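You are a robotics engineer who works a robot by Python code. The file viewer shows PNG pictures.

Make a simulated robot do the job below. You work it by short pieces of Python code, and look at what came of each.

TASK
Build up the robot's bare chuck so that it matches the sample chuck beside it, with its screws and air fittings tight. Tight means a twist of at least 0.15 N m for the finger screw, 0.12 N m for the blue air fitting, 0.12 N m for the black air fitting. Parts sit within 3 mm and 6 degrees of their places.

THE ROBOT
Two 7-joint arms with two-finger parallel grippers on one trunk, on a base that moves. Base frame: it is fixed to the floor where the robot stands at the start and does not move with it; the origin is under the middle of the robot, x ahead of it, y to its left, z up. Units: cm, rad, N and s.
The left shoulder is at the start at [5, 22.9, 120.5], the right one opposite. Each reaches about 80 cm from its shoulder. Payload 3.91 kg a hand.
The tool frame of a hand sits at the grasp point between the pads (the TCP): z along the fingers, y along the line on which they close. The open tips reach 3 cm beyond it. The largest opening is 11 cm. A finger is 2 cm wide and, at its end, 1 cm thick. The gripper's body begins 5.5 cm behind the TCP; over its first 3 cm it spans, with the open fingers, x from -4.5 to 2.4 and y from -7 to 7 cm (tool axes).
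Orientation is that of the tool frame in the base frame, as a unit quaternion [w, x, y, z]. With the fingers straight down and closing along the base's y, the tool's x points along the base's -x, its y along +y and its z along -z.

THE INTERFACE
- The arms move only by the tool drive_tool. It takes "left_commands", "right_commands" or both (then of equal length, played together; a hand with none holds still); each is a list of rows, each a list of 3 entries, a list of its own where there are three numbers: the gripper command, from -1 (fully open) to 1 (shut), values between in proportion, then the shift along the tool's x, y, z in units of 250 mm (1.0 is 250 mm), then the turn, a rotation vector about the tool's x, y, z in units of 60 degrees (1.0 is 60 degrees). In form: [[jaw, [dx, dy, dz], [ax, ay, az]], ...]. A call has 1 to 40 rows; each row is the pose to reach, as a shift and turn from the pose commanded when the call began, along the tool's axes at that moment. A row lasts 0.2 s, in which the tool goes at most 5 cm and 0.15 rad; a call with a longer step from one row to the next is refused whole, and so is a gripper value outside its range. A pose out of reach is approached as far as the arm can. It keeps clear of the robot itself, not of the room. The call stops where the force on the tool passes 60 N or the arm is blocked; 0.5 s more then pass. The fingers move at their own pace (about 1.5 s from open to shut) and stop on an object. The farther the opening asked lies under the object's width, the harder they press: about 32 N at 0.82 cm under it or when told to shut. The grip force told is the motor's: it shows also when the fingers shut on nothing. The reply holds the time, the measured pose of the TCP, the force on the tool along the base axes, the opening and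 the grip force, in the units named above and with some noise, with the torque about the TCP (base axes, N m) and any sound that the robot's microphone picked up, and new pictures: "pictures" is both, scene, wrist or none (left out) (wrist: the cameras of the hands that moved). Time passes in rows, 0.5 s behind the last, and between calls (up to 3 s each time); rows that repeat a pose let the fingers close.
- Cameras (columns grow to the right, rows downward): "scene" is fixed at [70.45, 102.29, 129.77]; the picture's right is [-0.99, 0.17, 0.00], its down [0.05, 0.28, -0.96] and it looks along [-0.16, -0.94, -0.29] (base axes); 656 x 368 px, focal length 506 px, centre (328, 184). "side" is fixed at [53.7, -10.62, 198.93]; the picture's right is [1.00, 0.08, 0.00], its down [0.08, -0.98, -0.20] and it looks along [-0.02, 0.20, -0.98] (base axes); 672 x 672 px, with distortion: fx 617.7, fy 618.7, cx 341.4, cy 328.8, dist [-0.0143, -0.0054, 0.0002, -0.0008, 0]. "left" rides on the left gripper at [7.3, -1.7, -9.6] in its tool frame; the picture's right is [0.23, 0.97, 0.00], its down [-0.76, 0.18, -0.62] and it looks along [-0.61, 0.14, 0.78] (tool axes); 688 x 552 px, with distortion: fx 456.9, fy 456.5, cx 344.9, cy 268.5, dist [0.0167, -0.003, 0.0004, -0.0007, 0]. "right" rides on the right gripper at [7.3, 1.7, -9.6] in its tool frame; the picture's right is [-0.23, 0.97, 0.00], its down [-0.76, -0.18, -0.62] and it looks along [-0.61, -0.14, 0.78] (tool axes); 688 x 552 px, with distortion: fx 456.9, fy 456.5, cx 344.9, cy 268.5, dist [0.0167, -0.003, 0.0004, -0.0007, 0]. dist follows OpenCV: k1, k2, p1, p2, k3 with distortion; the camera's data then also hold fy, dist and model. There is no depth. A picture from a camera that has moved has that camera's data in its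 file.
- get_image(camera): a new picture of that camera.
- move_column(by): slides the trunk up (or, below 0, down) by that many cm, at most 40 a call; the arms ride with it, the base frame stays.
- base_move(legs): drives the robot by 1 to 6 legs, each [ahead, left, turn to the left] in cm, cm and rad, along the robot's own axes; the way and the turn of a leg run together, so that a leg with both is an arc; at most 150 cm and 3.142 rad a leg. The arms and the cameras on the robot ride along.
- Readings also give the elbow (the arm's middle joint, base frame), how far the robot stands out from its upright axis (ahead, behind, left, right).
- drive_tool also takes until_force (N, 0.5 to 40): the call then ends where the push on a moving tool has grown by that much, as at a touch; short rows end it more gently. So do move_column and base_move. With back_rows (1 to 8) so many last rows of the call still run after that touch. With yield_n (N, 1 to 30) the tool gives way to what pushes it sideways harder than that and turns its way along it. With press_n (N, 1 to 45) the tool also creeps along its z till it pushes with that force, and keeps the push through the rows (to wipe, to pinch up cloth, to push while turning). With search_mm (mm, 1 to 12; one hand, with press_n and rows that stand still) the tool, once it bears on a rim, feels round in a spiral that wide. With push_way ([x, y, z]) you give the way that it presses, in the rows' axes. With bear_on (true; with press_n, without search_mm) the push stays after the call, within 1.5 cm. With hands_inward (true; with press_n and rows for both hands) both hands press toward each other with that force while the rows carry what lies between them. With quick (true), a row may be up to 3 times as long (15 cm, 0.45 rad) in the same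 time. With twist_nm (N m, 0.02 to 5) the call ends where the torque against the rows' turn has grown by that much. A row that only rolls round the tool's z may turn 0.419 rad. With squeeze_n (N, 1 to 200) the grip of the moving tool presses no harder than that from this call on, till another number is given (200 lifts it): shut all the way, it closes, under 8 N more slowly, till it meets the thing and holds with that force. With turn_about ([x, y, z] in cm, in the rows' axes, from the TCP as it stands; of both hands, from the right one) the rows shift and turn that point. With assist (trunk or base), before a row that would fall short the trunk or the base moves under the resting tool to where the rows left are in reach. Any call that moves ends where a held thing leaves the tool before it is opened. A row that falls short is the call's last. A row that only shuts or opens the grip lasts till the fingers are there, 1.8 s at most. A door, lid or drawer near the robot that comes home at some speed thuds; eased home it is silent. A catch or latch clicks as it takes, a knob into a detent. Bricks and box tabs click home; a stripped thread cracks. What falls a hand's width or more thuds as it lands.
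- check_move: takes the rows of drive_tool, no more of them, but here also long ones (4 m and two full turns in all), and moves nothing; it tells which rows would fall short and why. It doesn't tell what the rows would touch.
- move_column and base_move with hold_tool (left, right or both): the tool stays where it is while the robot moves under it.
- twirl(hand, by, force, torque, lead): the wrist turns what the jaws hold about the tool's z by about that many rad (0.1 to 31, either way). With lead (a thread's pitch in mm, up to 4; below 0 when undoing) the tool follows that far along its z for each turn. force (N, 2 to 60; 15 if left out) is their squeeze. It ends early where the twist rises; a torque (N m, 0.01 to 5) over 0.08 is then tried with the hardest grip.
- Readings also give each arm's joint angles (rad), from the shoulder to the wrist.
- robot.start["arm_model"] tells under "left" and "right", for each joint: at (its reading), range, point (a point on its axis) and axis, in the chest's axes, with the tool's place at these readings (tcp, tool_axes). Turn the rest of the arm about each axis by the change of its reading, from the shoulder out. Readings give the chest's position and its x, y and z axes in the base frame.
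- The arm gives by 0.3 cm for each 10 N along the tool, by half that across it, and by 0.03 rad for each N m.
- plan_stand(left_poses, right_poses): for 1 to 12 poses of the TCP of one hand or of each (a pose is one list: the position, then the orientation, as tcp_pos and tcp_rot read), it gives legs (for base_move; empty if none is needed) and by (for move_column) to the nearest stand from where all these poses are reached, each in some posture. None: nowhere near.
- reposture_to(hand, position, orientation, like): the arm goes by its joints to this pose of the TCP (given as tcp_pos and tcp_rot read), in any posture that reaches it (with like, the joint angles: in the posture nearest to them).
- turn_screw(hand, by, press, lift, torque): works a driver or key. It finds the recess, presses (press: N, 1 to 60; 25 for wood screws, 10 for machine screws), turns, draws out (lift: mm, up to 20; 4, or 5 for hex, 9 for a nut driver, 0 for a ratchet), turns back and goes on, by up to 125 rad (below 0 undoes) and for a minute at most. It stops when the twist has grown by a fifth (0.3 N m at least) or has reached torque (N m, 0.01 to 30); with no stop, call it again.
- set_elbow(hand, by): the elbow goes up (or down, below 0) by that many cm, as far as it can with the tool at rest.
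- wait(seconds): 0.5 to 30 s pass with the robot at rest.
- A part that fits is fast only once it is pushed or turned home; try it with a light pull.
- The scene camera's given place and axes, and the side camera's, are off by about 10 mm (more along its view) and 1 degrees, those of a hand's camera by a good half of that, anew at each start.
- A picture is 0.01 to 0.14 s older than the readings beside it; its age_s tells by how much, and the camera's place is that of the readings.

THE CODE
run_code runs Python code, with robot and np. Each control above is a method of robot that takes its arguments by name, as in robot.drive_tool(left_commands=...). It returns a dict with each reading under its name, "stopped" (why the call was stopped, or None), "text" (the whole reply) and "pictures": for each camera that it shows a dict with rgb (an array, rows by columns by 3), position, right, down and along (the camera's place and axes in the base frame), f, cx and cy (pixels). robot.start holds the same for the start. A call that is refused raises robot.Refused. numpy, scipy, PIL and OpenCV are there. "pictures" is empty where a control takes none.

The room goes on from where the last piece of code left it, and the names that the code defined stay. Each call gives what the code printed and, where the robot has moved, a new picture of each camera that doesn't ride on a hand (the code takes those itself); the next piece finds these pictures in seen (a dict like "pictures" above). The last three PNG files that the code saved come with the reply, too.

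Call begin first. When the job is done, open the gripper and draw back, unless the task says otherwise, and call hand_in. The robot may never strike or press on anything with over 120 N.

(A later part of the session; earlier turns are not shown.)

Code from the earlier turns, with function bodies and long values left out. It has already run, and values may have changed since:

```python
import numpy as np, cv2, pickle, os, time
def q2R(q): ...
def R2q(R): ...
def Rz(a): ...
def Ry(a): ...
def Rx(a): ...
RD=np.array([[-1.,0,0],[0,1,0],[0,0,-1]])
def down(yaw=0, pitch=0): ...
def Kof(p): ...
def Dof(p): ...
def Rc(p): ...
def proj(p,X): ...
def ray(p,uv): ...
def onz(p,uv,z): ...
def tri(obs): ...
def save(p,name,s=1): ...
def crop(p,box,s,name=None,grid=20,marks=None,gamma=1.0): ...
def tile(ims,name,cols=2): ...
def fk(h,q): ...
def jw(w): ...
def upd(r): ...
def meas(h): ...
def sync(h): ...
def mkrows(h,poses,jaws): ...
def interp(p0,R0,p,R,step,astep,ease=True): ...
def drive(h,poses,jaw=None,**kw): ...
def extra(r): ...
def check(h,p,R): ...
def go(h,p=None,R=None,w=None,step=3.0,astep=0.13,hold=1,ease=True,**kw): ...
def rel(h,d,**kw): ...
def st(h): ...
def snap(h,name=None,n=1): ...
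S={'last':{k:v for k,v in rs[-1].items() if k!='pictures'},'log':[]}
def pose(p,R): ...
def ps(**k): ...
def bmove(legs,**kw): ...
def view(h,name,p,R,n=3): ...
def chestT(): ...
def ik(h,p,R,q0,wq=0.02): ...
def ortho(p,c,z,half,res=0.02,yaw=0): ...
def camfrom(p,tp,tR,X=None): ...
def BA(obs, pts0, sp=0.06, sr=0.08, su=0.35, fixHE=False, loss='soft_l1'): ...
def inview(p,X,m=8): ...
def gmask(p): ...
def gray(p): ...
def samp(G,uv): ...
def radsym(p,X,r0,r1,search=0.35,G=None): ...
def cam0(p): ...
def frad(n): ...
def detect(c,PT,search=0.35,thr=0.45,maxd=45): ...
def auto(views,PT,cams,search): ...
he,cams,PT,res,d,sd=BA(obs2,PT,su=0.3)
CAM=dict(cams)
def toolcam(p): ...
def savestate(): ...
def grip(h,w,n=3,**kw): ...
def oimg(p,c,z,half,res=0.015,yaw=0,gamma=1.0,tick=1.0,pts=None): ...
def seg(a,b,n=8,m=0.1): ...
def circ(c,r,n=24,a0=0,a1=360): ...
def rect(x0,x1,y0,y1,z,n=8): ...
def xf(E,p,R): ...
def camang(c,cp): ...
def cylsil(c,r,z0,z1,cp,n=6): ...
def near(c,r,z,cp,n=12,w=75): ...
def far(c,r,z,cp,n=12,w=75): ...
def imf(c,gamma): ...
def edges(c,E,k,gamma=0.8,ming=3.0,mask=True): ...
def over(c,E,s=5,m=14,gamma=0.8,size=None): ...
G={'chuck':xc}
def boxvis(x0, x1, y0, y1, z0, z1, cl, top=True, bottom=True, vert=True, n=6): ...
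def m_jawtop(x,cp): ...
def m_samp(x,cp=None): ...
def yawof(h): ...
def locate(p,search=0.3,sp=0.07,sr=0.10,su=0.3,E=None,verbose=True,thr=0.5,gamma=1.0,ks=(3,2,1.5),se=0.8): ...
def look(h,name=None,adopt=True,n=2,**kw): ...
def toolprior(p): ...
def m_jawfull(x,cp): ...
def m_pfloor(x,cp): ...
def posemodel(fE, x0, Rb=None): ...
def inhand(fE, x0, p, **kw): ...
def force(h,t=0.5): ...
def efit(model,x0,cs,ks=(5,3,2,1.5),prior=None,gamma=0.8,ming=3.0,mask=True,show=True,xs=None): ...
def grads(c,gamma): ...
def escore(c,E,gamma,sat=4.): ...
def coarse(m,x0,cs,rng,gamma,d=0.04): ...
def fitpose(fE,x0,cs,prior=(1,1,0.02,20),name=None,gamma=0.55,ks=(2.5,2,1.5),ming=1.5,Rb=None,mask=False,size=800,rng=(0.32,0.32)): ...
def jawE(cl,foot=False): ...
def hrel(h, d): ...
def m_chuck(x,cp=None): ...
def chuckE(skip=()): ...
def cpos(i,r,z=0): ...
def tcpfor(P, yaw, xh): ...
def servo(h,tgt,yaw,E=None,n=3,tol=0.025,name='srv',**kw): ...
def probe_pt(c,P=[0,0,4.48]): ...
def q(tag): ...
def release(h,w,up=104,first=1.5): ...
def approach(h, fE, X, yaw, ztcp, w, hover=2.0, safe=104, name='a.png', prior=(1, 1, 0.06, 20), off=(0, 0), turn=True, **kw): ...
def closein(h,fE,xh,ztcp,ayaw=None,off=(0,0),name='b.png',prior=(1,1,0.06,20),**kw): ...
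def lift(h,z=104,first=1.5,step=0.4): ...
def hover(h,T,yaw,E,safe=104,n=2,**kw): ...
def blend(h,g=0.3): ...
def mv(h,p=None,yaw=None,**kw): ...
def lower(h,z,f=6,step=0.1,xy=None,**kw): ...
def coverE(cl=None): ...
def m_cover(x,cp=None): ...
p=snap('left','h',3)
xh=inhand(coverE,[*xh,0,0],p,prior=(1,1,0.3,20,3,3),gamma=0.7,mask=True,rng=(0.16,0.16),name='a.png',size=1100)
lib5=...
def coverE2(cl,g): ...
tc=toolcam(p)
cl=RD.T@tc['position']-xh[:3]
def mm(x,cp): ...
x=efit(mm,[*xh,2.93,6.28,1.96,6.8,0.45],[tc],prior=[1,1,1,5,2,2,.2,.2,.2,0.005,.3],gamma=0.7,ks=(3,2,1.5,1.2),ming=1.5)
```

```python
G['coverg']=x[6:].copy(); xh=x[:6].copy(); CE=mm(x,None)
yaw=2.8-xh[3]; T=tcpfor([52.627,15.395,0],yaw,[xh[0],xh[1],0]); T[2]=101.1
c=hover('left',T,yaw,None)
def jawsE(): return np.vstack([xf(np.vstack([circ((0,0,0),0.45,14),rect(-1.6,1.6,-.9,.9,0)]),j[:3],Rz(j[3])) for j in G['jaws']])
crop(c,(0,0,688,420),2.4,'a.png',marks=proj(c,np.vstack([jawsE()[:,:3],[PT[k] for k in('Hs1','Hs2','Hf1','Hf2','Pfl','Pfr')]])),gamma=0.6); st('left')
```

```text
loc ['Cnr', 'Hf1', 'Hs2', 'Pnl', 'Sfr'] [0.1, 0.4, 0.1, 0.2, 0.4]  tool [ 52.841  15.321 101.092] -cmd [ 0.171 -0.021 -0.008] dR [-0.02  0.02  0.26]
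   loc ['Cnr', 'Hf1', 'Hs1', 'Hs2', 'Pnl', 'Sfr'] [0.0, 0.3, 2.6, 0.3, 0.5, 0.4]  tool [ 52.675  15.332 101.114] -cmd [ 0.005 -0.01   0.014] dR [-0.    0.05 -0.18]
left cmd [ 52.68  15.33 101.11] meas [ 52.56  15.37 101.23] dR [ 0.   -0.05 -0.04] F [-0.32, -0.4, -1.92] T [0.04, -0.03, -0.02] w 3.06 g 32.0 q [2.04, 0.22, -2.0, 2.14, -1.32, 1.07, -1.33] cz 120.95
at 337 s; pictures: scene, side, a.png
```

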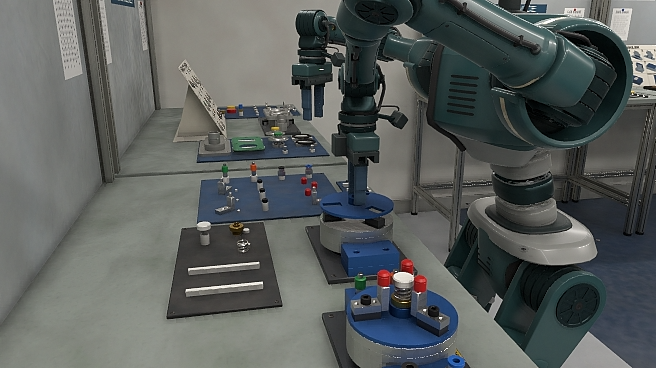

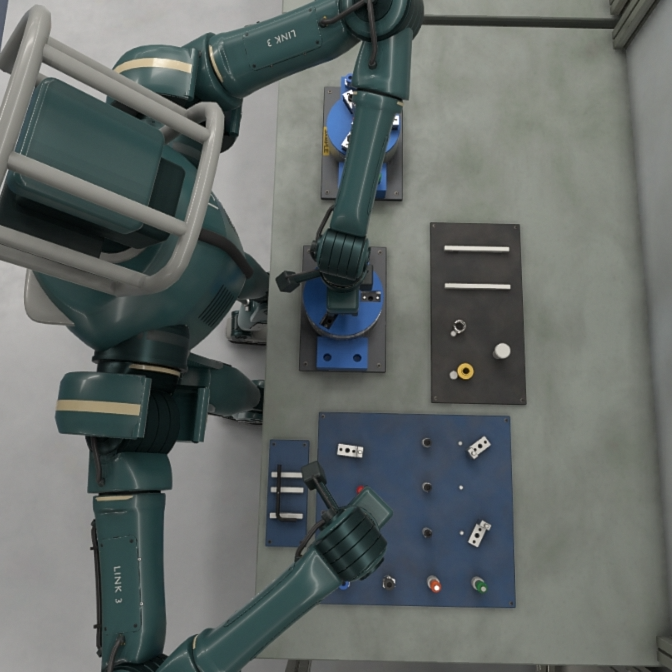

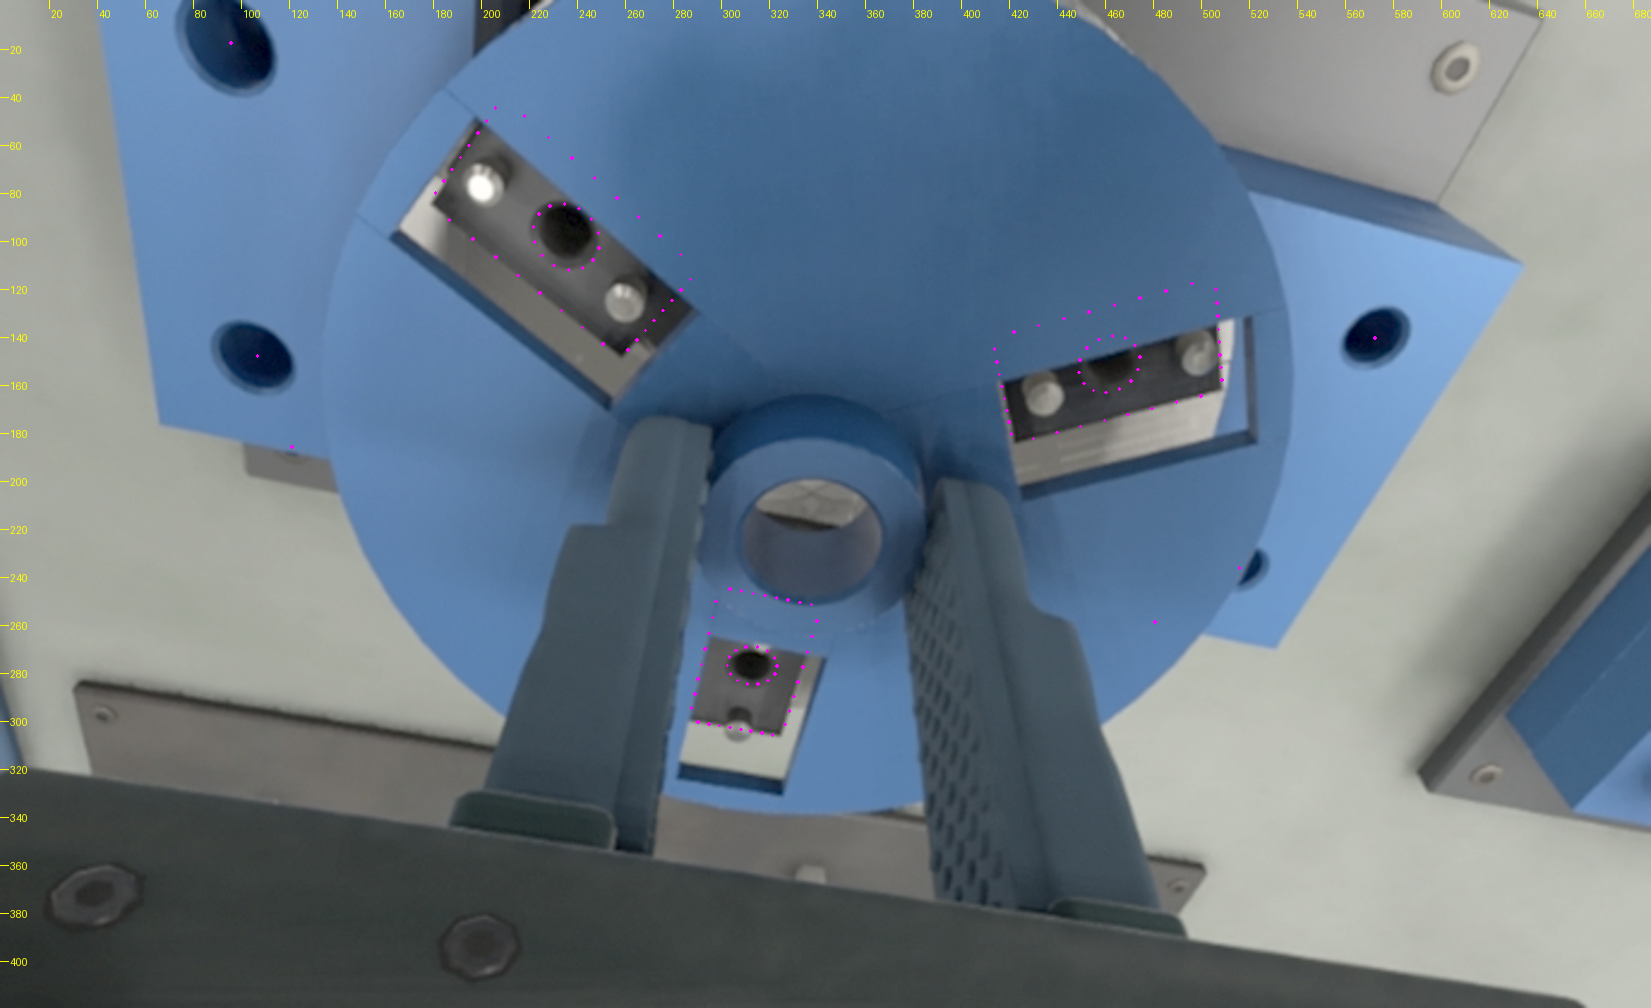

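```python
mv('left',[T[0],T[1],100.3],yaw,step=0.2,until_force=4); force('left')
c=look('left','srv',E=jawsE(),gamma=0.6,ks=(2,1.5)); print(T-c['tool'][0])
crop(c,(100,0,580,360),2.2,'b.png',marks=proj(c,jawsE()[:,:3]),gamma=0.6)
r=lower('left',98.5,f=5,xy=T[:2],step=0.08)
c=look('left','srv',E=jawsE(),gamma=0.6,ks=(2,1.5),adopt=False)
crop(c,(100,0,580,360),2.6,'a.png',gamma=0.6)
```

```text
loc ['Cnr', 'Hf1', 'Hf2', 'Hs1', 'Hs2', 'Pnl', 'Sfr'] [0.1, 0.3, 2.5, 1.6, 0.7, 0.7, 0.5] edges 93 med 0.41 tool [ 52.627  15.384 100.272] -cmd [-0.043  0.041 -0.028] dR [0.05 0.02 0.29]
[ 0.043 -0.041  0.828]
  STOP: stopped in row 24 (left hand): the force on the tool changed by as much as was asked; the commanded pose now lies on the row's line, as far along as the tool got
   lower: meas [52.66 15.3  98.7 ] F [0.4, -0.2, 1.1] [ 0.62 -0.43  0.24] T [0.01, 0.02, 0.04] w 3.06
   loc ['Hf1', 'Hf2', 'Hs1', 'Hs2', 'Pnl', 'Sfr'] [0.2, 0.6, 0.4, 0.1, 0.6, 0.4] edges 117 med 0.33 tool [52.706 15.328 98.681] -cmd [ 0.036 -0.015 -0.019] dR [0.07 0.   0.01]
at 346 s; pictures: scene, side, b.png, a.png
```

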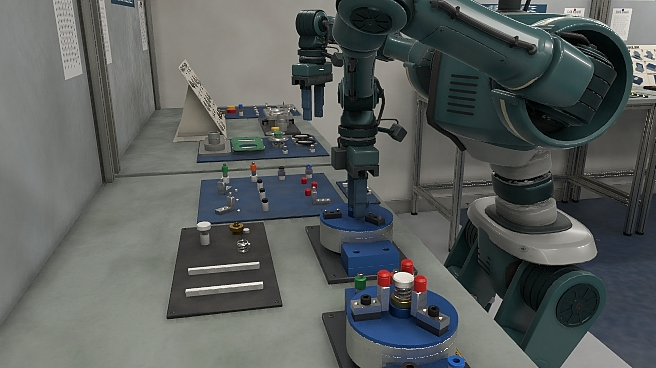

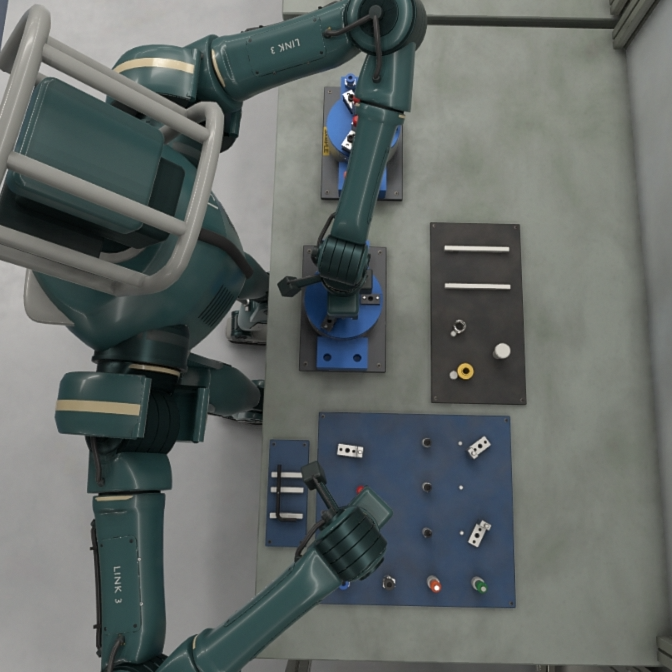

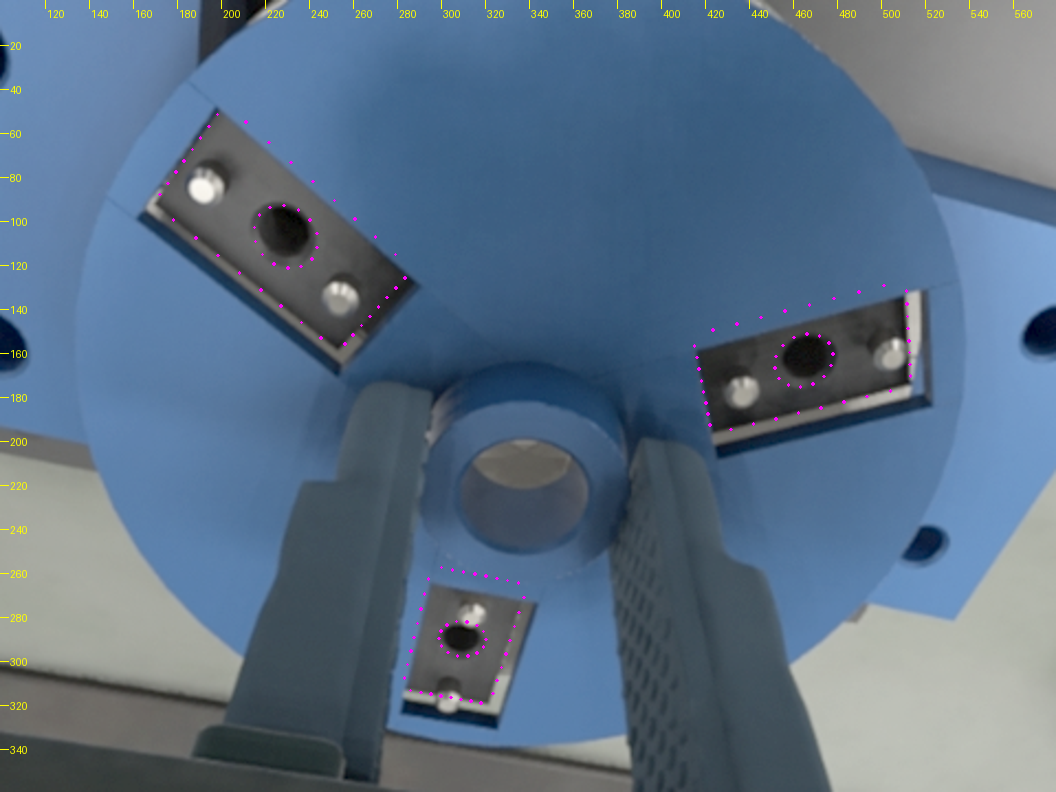

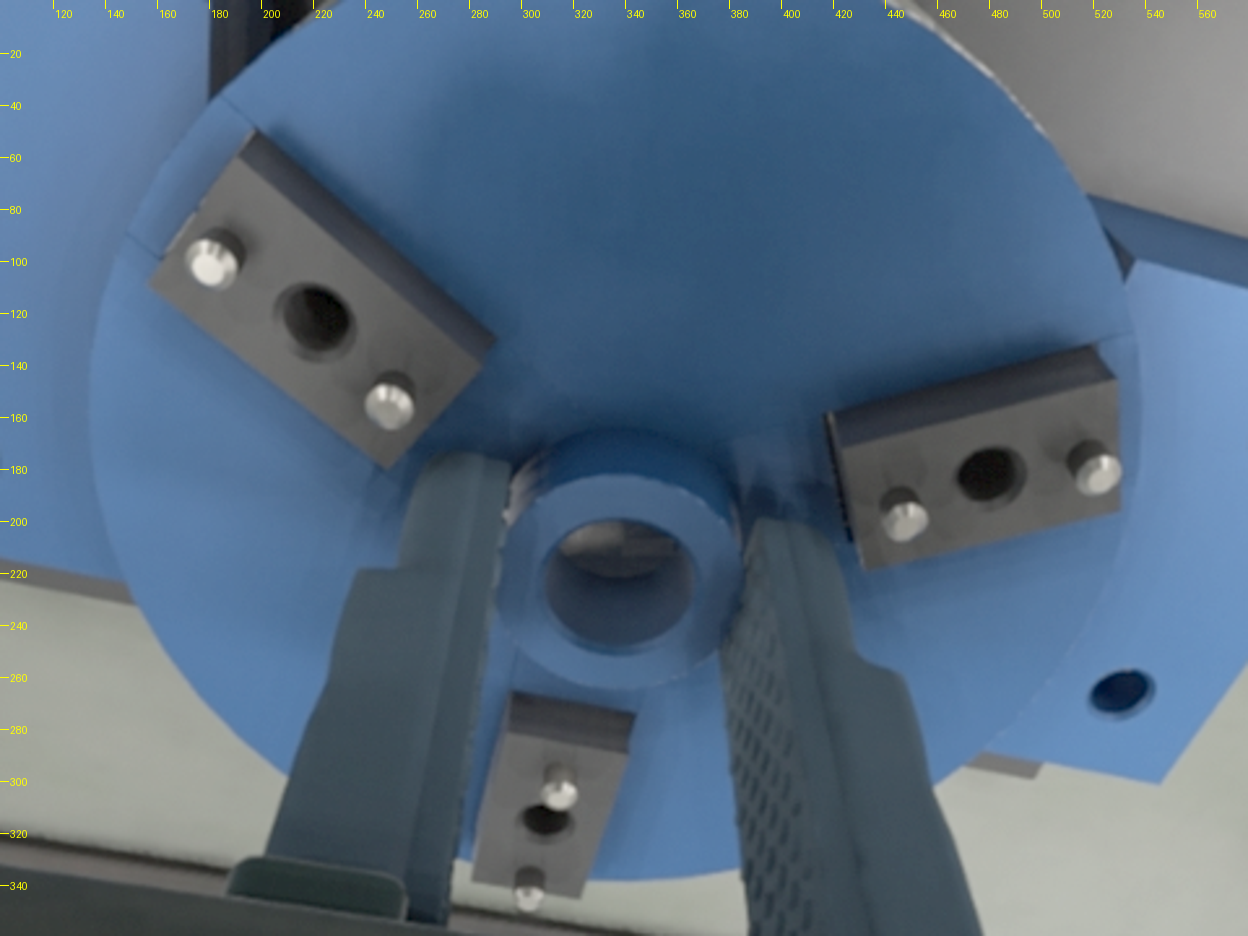

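```python
release('left',3.55,up=108); force('left'); c=look('left','C2',adopt=False)
mv('left',[58,58,114],40,w=4)
mv('right',[66,4,106],-10,w=9); mv('right',[72,9,103],-10); force('right'); c1=look('right','B1')
mv('right',[74,9,103],-100); force('right'); c2=look('right','B2')
save(c1,'a.png',1.5); save(c2,'b.png',1.5)
tile([crop(CAM['X6'],(190,80,340,220),6,gamma=0.7),crop(CAM['X7'],(30,0,330,230),3.3,gamma=0.7)],'c.png')
```

```text
loc ['Cnr', 'Hf1', 'Hf2', 'Hs2', 'Pfl', 'Pfr', 'Sfr'] [0.5, 0.1, 0.1, 0.2, 0.3, 0.1, 0.3]  tool [ 52.673  15.329 108.024] -cmd [ 0.036 -0.031 -0.009] dR [ 0.03  0.03 -0.02]
   loc ['Cnr', 'Tfl'] [0.3, 0.7]  tool [ 71.831   8.866 102.892] -cmd [-0.082 -0.089 -0.033] dR [-0.04  0.04  0.18]
   loc ['Cfr', 'Cnr', 'Hs1', 'Hs2'] [0.2, 0.2, 0.1, 0.2]  tool [ 74.058   9.107 103.11 ] -cmd [0.058 0.107 0.11 ] dR [-0.01 -0.12  0.06]
at 364 s; pictures: scene, side, a.png, b.png, c.png
```

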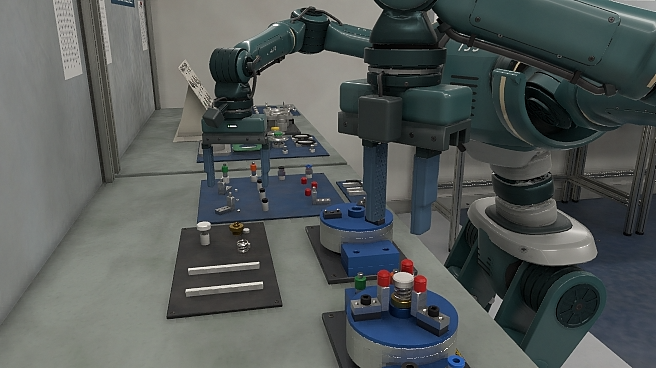

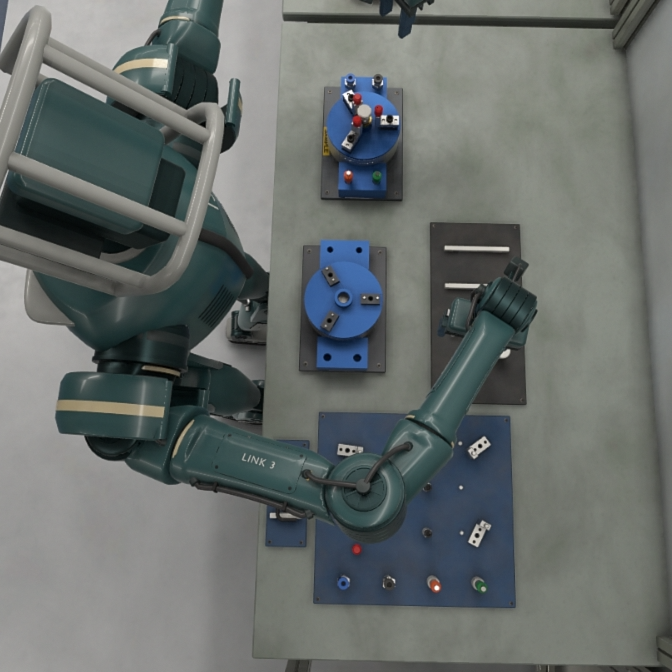

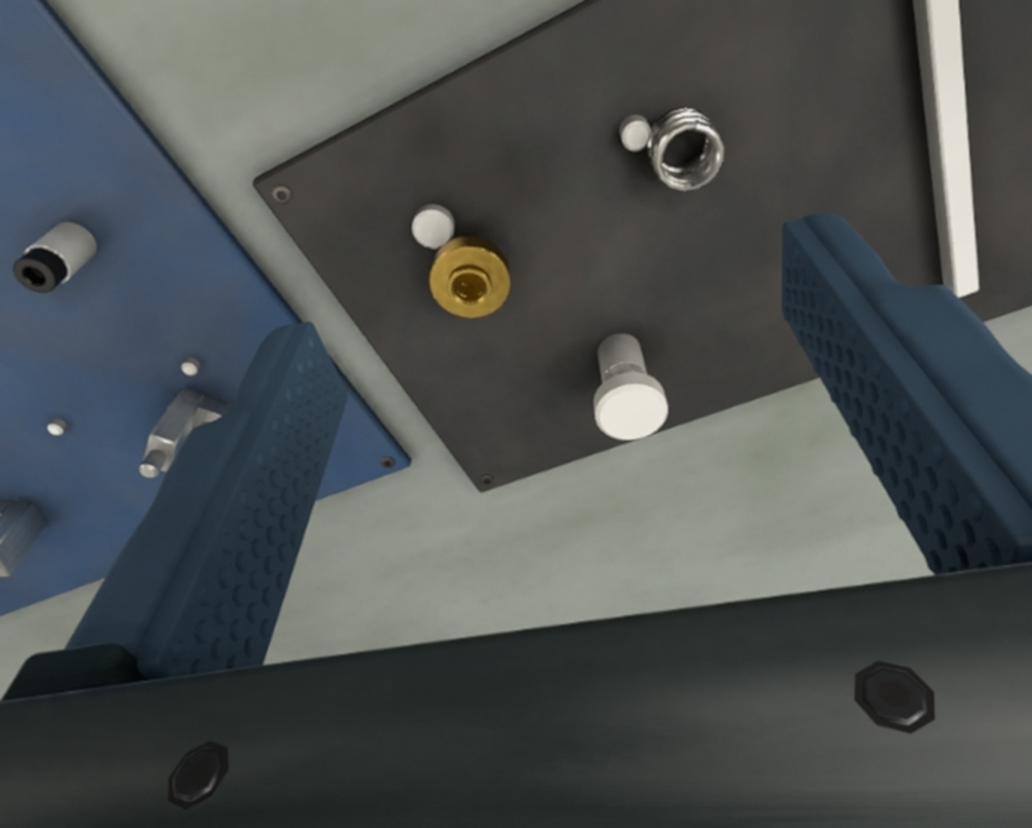

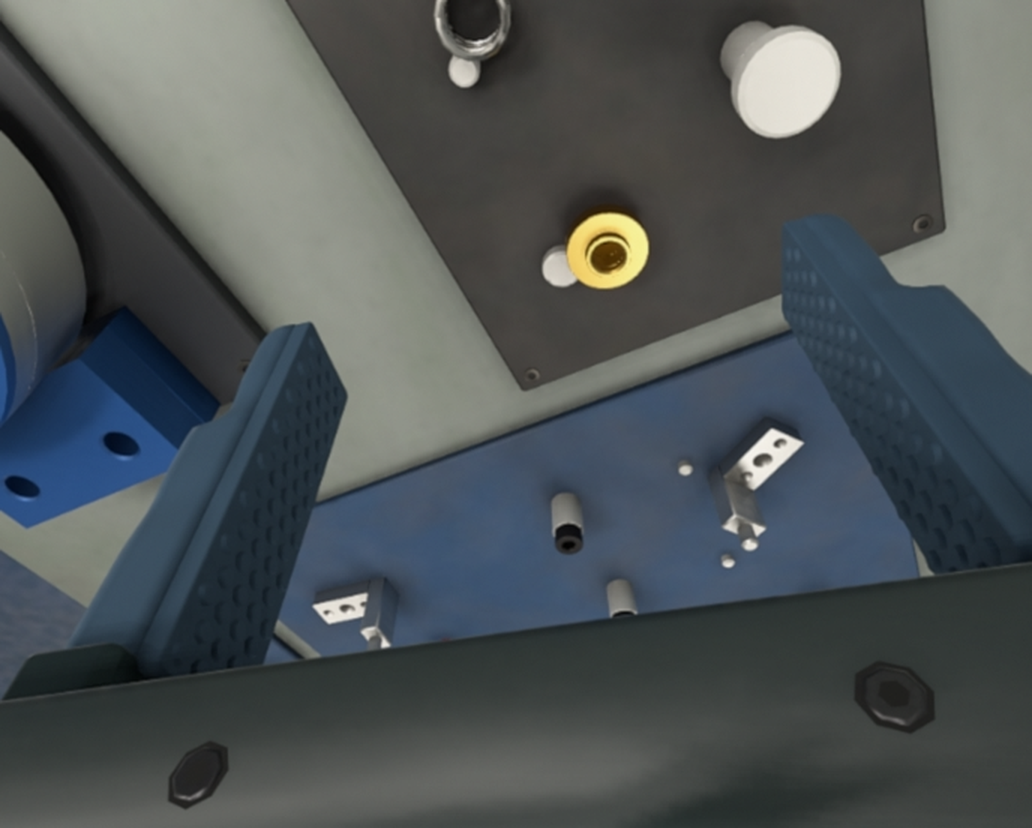

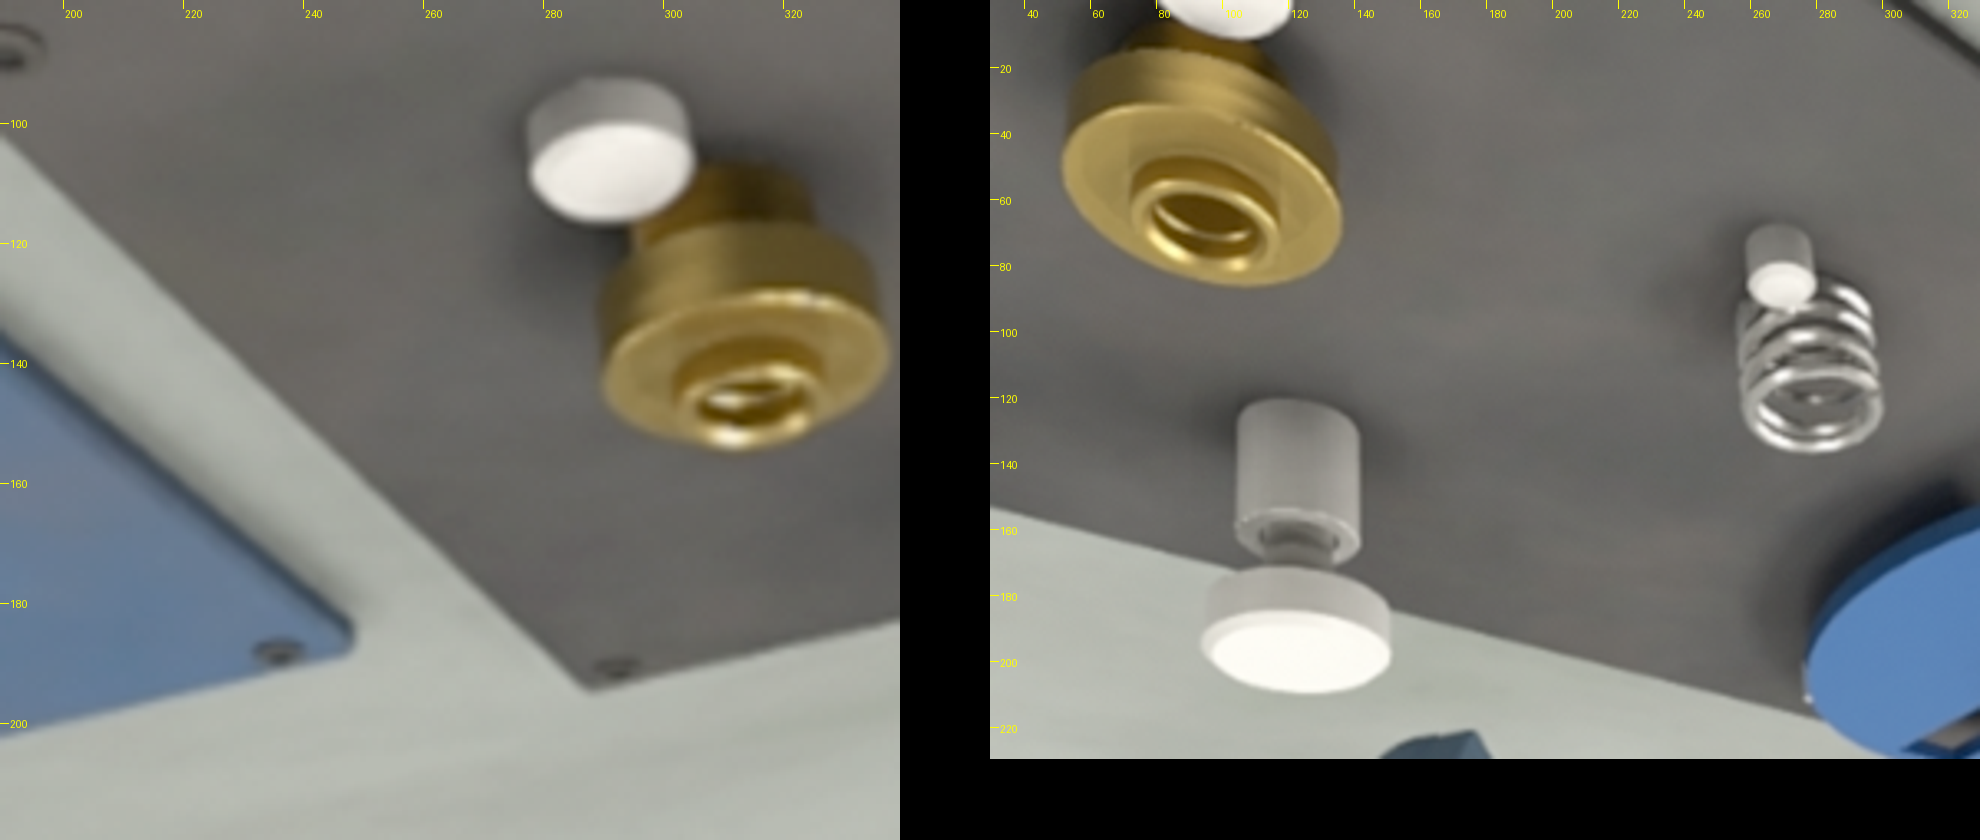

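```python
print('bush',tri([(CAM['B1'],np.array((469,286))/1.5),(CAM['B2'],np.array((607,254))/1.5),(CAM['X6'],(314.5,147)),(CAM['X7'],(94.5,68))]))
print('pusher',tri([(CAM['B1'],np.array((630,412))/1.5),(CAM['B2'],np.array((787,81))/1.5),(CAM['X7'],(123,197))]))
print('spring',tri([(CAM['B1'],np.array((687,157))/1.5),(CAM['X7'],(279,124)),(CAM['U1'],np.array((518,186))/1.3),(CAM['U2'],np.array((427,143))/1.3)]))
def m_bush(x,cp):
    cx,cy,z,R,t,rs,hs,rk,zb=x; c=(cx,cy)
    return np.vstack([circ((cx,cy,z),R,24),near(c,R,z-t,cp),circ((cx,cy,z+hs),rs,14),near(c,rk,zb,cp,8,50)])
xb=efit(m_bush,[75.2,5.7,90.7,1.33,0.8,0.7,0.3,0.88,88.6],[CAM[v] for v in('B1','B2','X6','X7','U1')],gamma=0.7,ks=(6,4,3,2,1.5))
tile([over(CAM[v],m_bush(xb,CAM[v]['position']),size=450) for v in('B1','B2','X6','X7')],'a.png',4)
```

```text
bush (array([75.046,  5.046, 90.63 ]), [[-0.2, 0.6], [0.1, 0.5], [0.7, -0.3], [0.2, -0.5]])
pusher (array([81.078,  8.817, 92.464]), [[1.0, -0.1], [-0.0, 1.2], [-0.3, -0.4]])
spring (array([73.719, 13.136, 90.323]), [[0.1, -0.4], [0.3, 0.0], [-0.1, 0.5], [0.0, -0.4]])
   fit [75.182, 5.495, 90.404, 1.068, 0.443, 0.799, 0.312, 0.653, 88.57] n 170 med 0.75 in 0.47
at 364 s; pictures: a.png
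```

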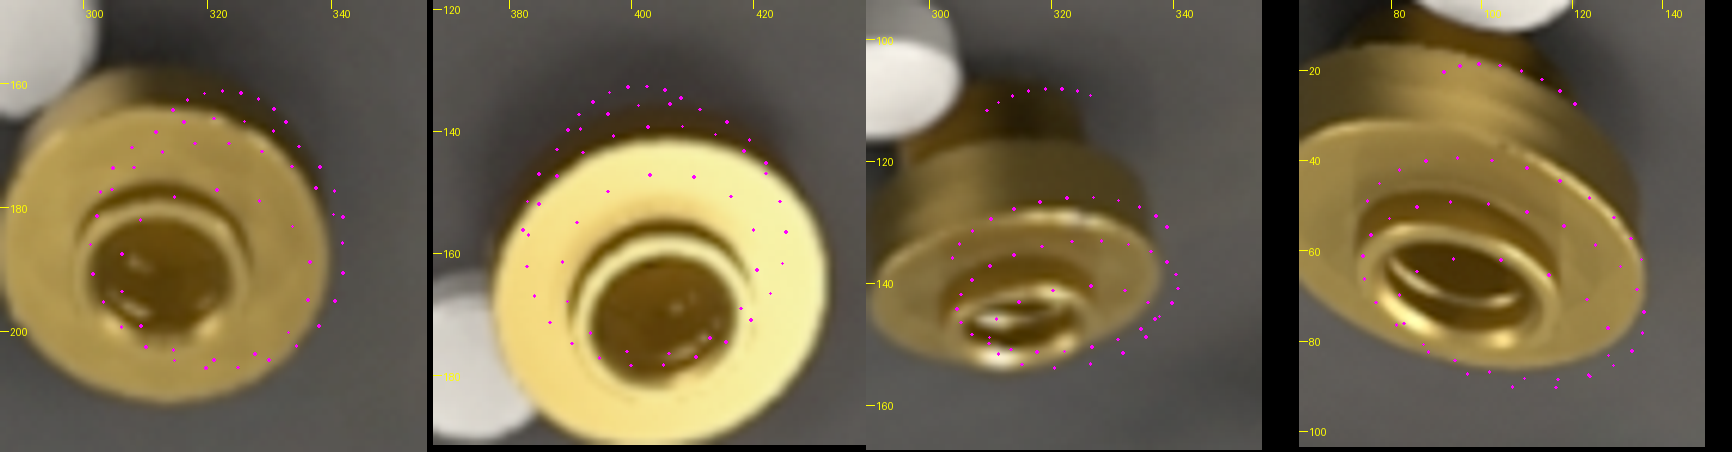

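```python
xb=efit(m_bush,[75.046,5.046,90.33,1.4,0.7,0.72,0.3,0.88,88.6],[CAM[v] for v in('B1','B2','X6','X7','U1')],gamma=0.7,ks=(3,2,1.5))
def m_push(x,cp):
    cx,cy,z,R,t,rs,zs,zb,rt=x; c=(cx,cy)
    return np.vstack([circ((cx,cy,z),rt,24),near(c,R,z-t,cp),cylsil(c,R,z-t,z-0.1,cp,3),near(c,rs,zb,cp,8,60),cylsil(c,rs,zb,zb+1.0,cp,3)])
xp=efit(m_push,[81.078,8.817,92.46,1.3,0.8,0.83,90.6,88.6,1.2],[CAM[v] for v in('B1','B2','X6','X7','U1','U2')],gamma=0.9,ks=(3,2,1.5))
def m_spr(x,cp):
    cx,cy,z,R,zb=x; c=(cx,cy)
    return np.vstack([far(c,R,z-0.1,cp),cylsil(c,R,zb+0.2,z-0.2,cp,8),near(c,R,zb+0.1,cp)])
xs=efit(m_spr,[73.72,13.136,90.4,1.0,88.6],[CAM[v] for v in('B1','X6','X7','U1','U2','U0')],gamma=0.7,ks=(3,2,1.5))
tile([over(CAM[v],m(x,CAM[v]['position']),size=440) for m,x,vs in((m_bush,xb,('B1','B2','X6','X7')),(m_push,xp,('B1','B2','X6','X7')),(m_spr,xs,('B1','U0','X6','X7'))) for v in vs],'a.png',4)
```

```text
fit [75.024, 5.038, 90.331, 1.404, 0.742, 0.62, 0.233, 1.043, 88.733] n 285 med 0.41 in 0.73
   fit [81.034, 8.793, 92.517, 1.285, 0.747, 0.854, 90.6, 88.569, 1.311] n 333 med 0.4 in 0.72
   fit [73.802, 13.181, 90.368, 1.027, 88.511] n 233 med 0.42 in 0.68
at 364 s; pictures: a.png
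```

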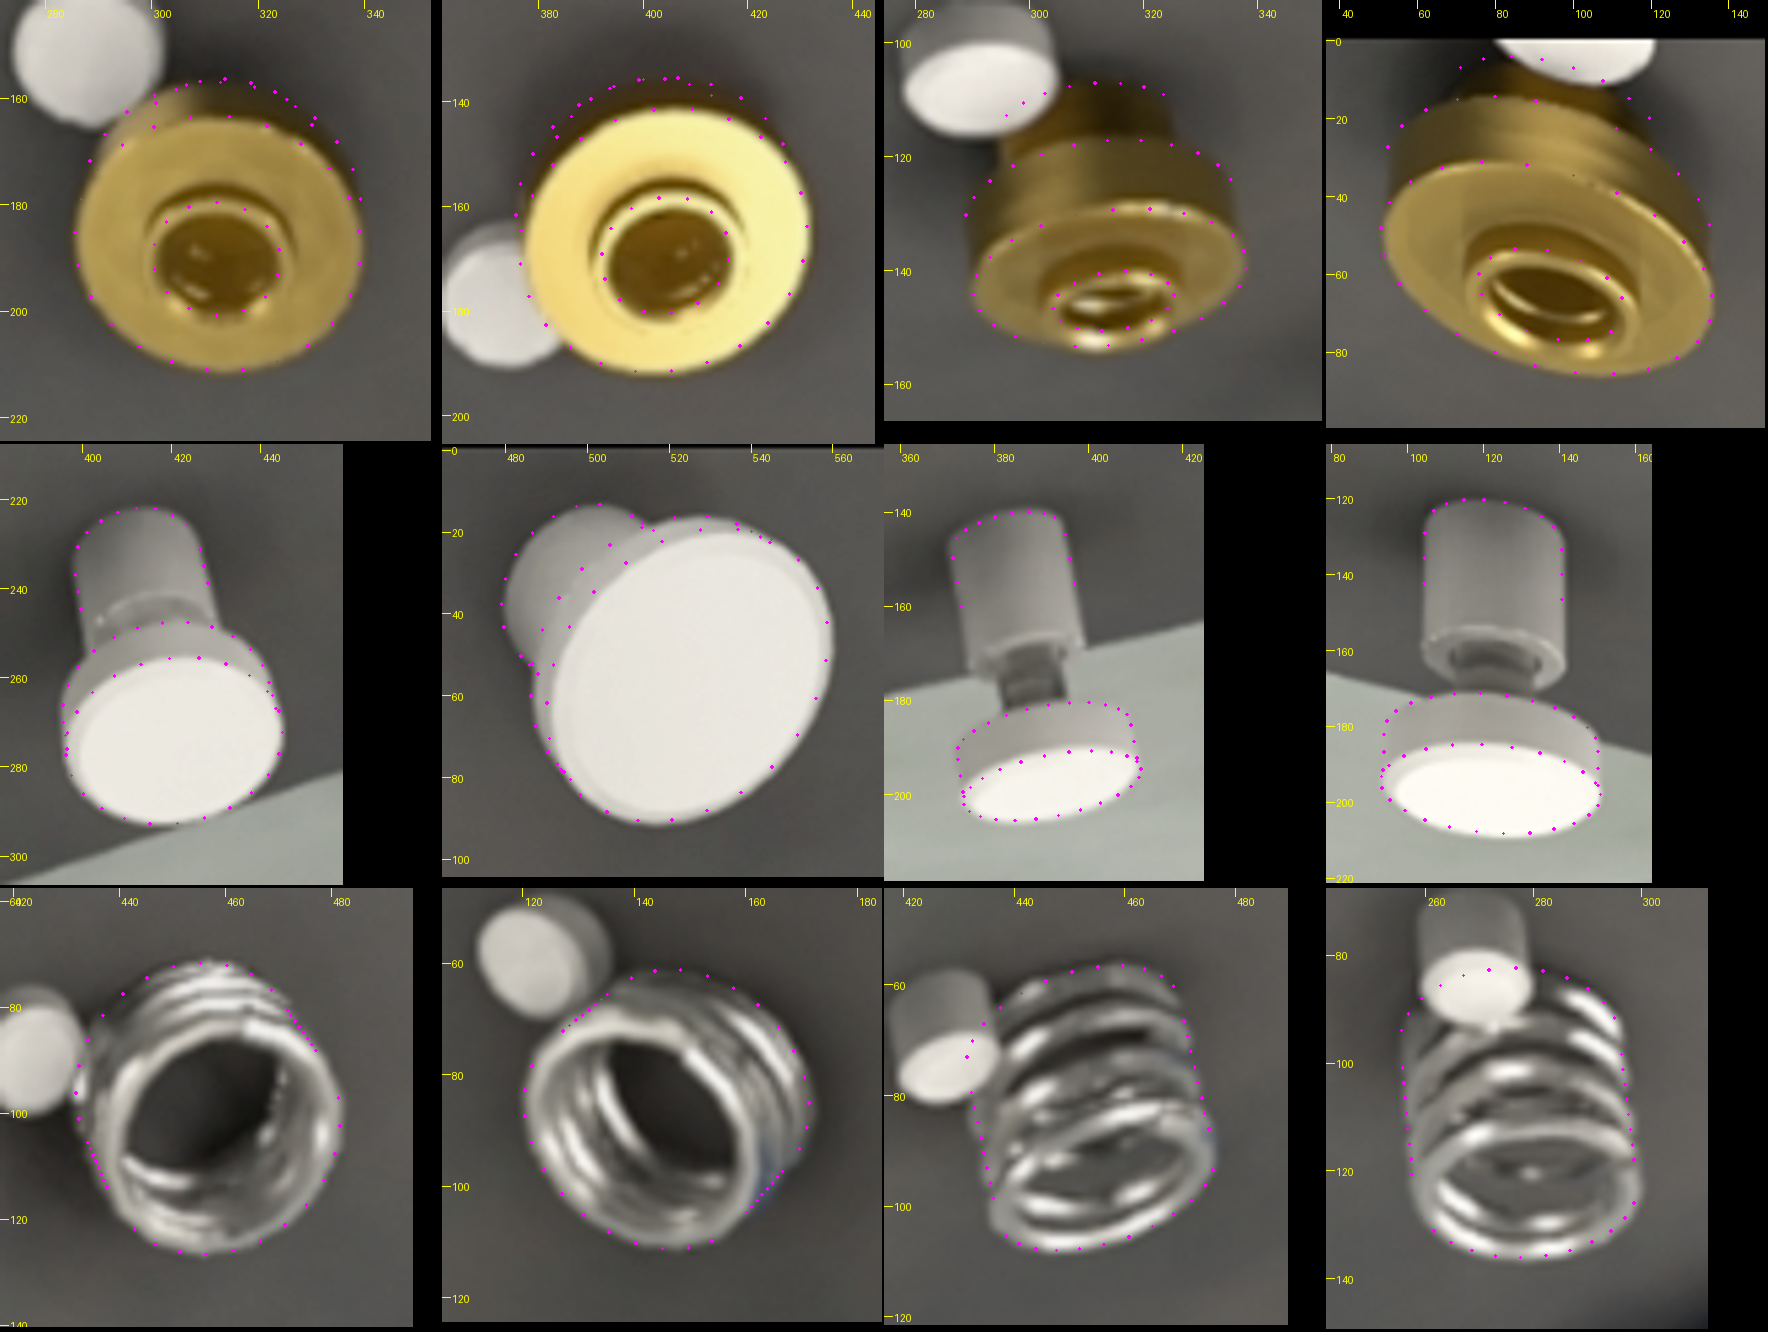

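```python
G.update(bush=xb,push=xp,spring=xs)
mv('right',[53,16,106],-70); force('right'); c2=look('right','C3')
mv('right',[51,15,106],2.8); force('right'); c3=look('right','C4')
def m_cov2(x,cp):
    cx,cy,z,hz,ro,ri=x; c=(cx,cy)
    return np.vstack([far(c,6.8,z,cp,30,100),circ((cx,cy,z+hz),ro,20),circ((cx,cy,z+hz),ri,16),near(c,ro,z,cp)])
cs=[CAM['C2'],c2,c3]
xv=efit(m_cov2,[52.66,15.39,95.18,1.23,1.6,0.95],cs,gamma=0.7,ks=(3,2,1.5),ming=1.5); G['cov2']=xv
G['jaws']=np.array([fitpose(jawE,j,cs,prior=(1,1,1,20),rng=(0.1,0.1),mask=True) for j in G['jaws']])
tile([over(c,np.vstack([m_cov2(xv,c['position']),jawsE()]),size=900) for c in (c2,c3)],'c.png')
lib5+=r'''
def jawsE(idx=(0,1,2)): return np.vstack([xf(np.vstack([circ((0,0,0),0.45,14),rect(-1.6,1.6,-.9,.9,0)]),G['jaws'][i][:3],Rz(G['jaws'][i][3])) for i in idx])
def covE(cp): x=G['cov2']; return far(x[:2],6.8,x[2],cp,40,110)
def bushE(cl): return np.vstack([circ((0,0,0),1.4,32),near((0,0),1.4,-0.74,cl,12,60),near((0,0),0.73,0.02,cl,8,60)])
def pushE(cl): return np.vstack([circ((0,0,0),1.31,32),near((0,0),1.29,-0.75,cl,12,60)])
def sprE(cl): return np.vstack([far((0,0),1.02,-0.1,cl,16),cylsil((0,0),1.02,-1.6,-0.2,cl,8),near((0,0),1.02,-1.75,cl,16),near((0,0),0.78,-0.1,cl,10,60)])
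'''
open('lib5.py','w').write(lib5); exec(lib5); savestate()
RP=(1,1,0.06,0.001)
xh=approach('right',bushE,[*xb[:3],2.8],2.8,92.73,4.2,prior=RP,gamma=0.7)
xh=closein('right',bushE,xh,92.73,prior=RP,gamma=0.7)
```

```text
loc ['Cnr', 'Hs1', 'Hs2', 'Kfl', 'Pfr', 'Pnr', 'Tnl'] [0.3, 0.2, 0.0, 0.1, 0.2, 0.1, 0.2]  tool [ 52.883  15.948 105.837] -cmd [-0.054 -0.031 -0.124] dR [ 0.03 -0.09 -0.21]
   loc ['Hf1', 'Hf2', 'Hs1', 'Pfr', 'Pnr', 'Tnl'] [0.1, 0.4, 0.1, 0.7, 0.1, 0.2]  tool [ 51.035  15.084 106.047] -cmd [0.035 0.084 0.047] dR [ 0.19  0.16 -0.06]
   fit [52.642, 15.393, 95.222, 1.251, 1.585, 0.941] n 222 med 0.19 in 0.95
   fit [57.227, 15.605, 96.152, 3.053] n 175 med 0.28 in 0.77
   fit [50.089, 19.263, 96.162, 122.785] n 147 med 0.25 in 0.69
   fit [50.533, 11.284, 96.133, 243.311] n 175 med 0.3 in 0.68
   fit [-0.121, -0.079, -4.371, -0.0] n 52 med 0.16 in 0.98
   fit [0.051, 0.033, -2.337, -0.0] n 52 med 0.15 in 0.92
right cmd [74.9   4.97 92.73] meas [74.83  5.   92.67] dR [-0.34 -0.01  0.21] F [-0.12, -0.05, -0.11] T [0.0, 0.0, 0.02] w 4.18 g 0.1 q [1.57, 0.36, -1.85, 1.37, -1.52, 1.3, -2.2] cz 120.52
at 380 s; pictures: scene, side, c.png, a.png, b.png
```

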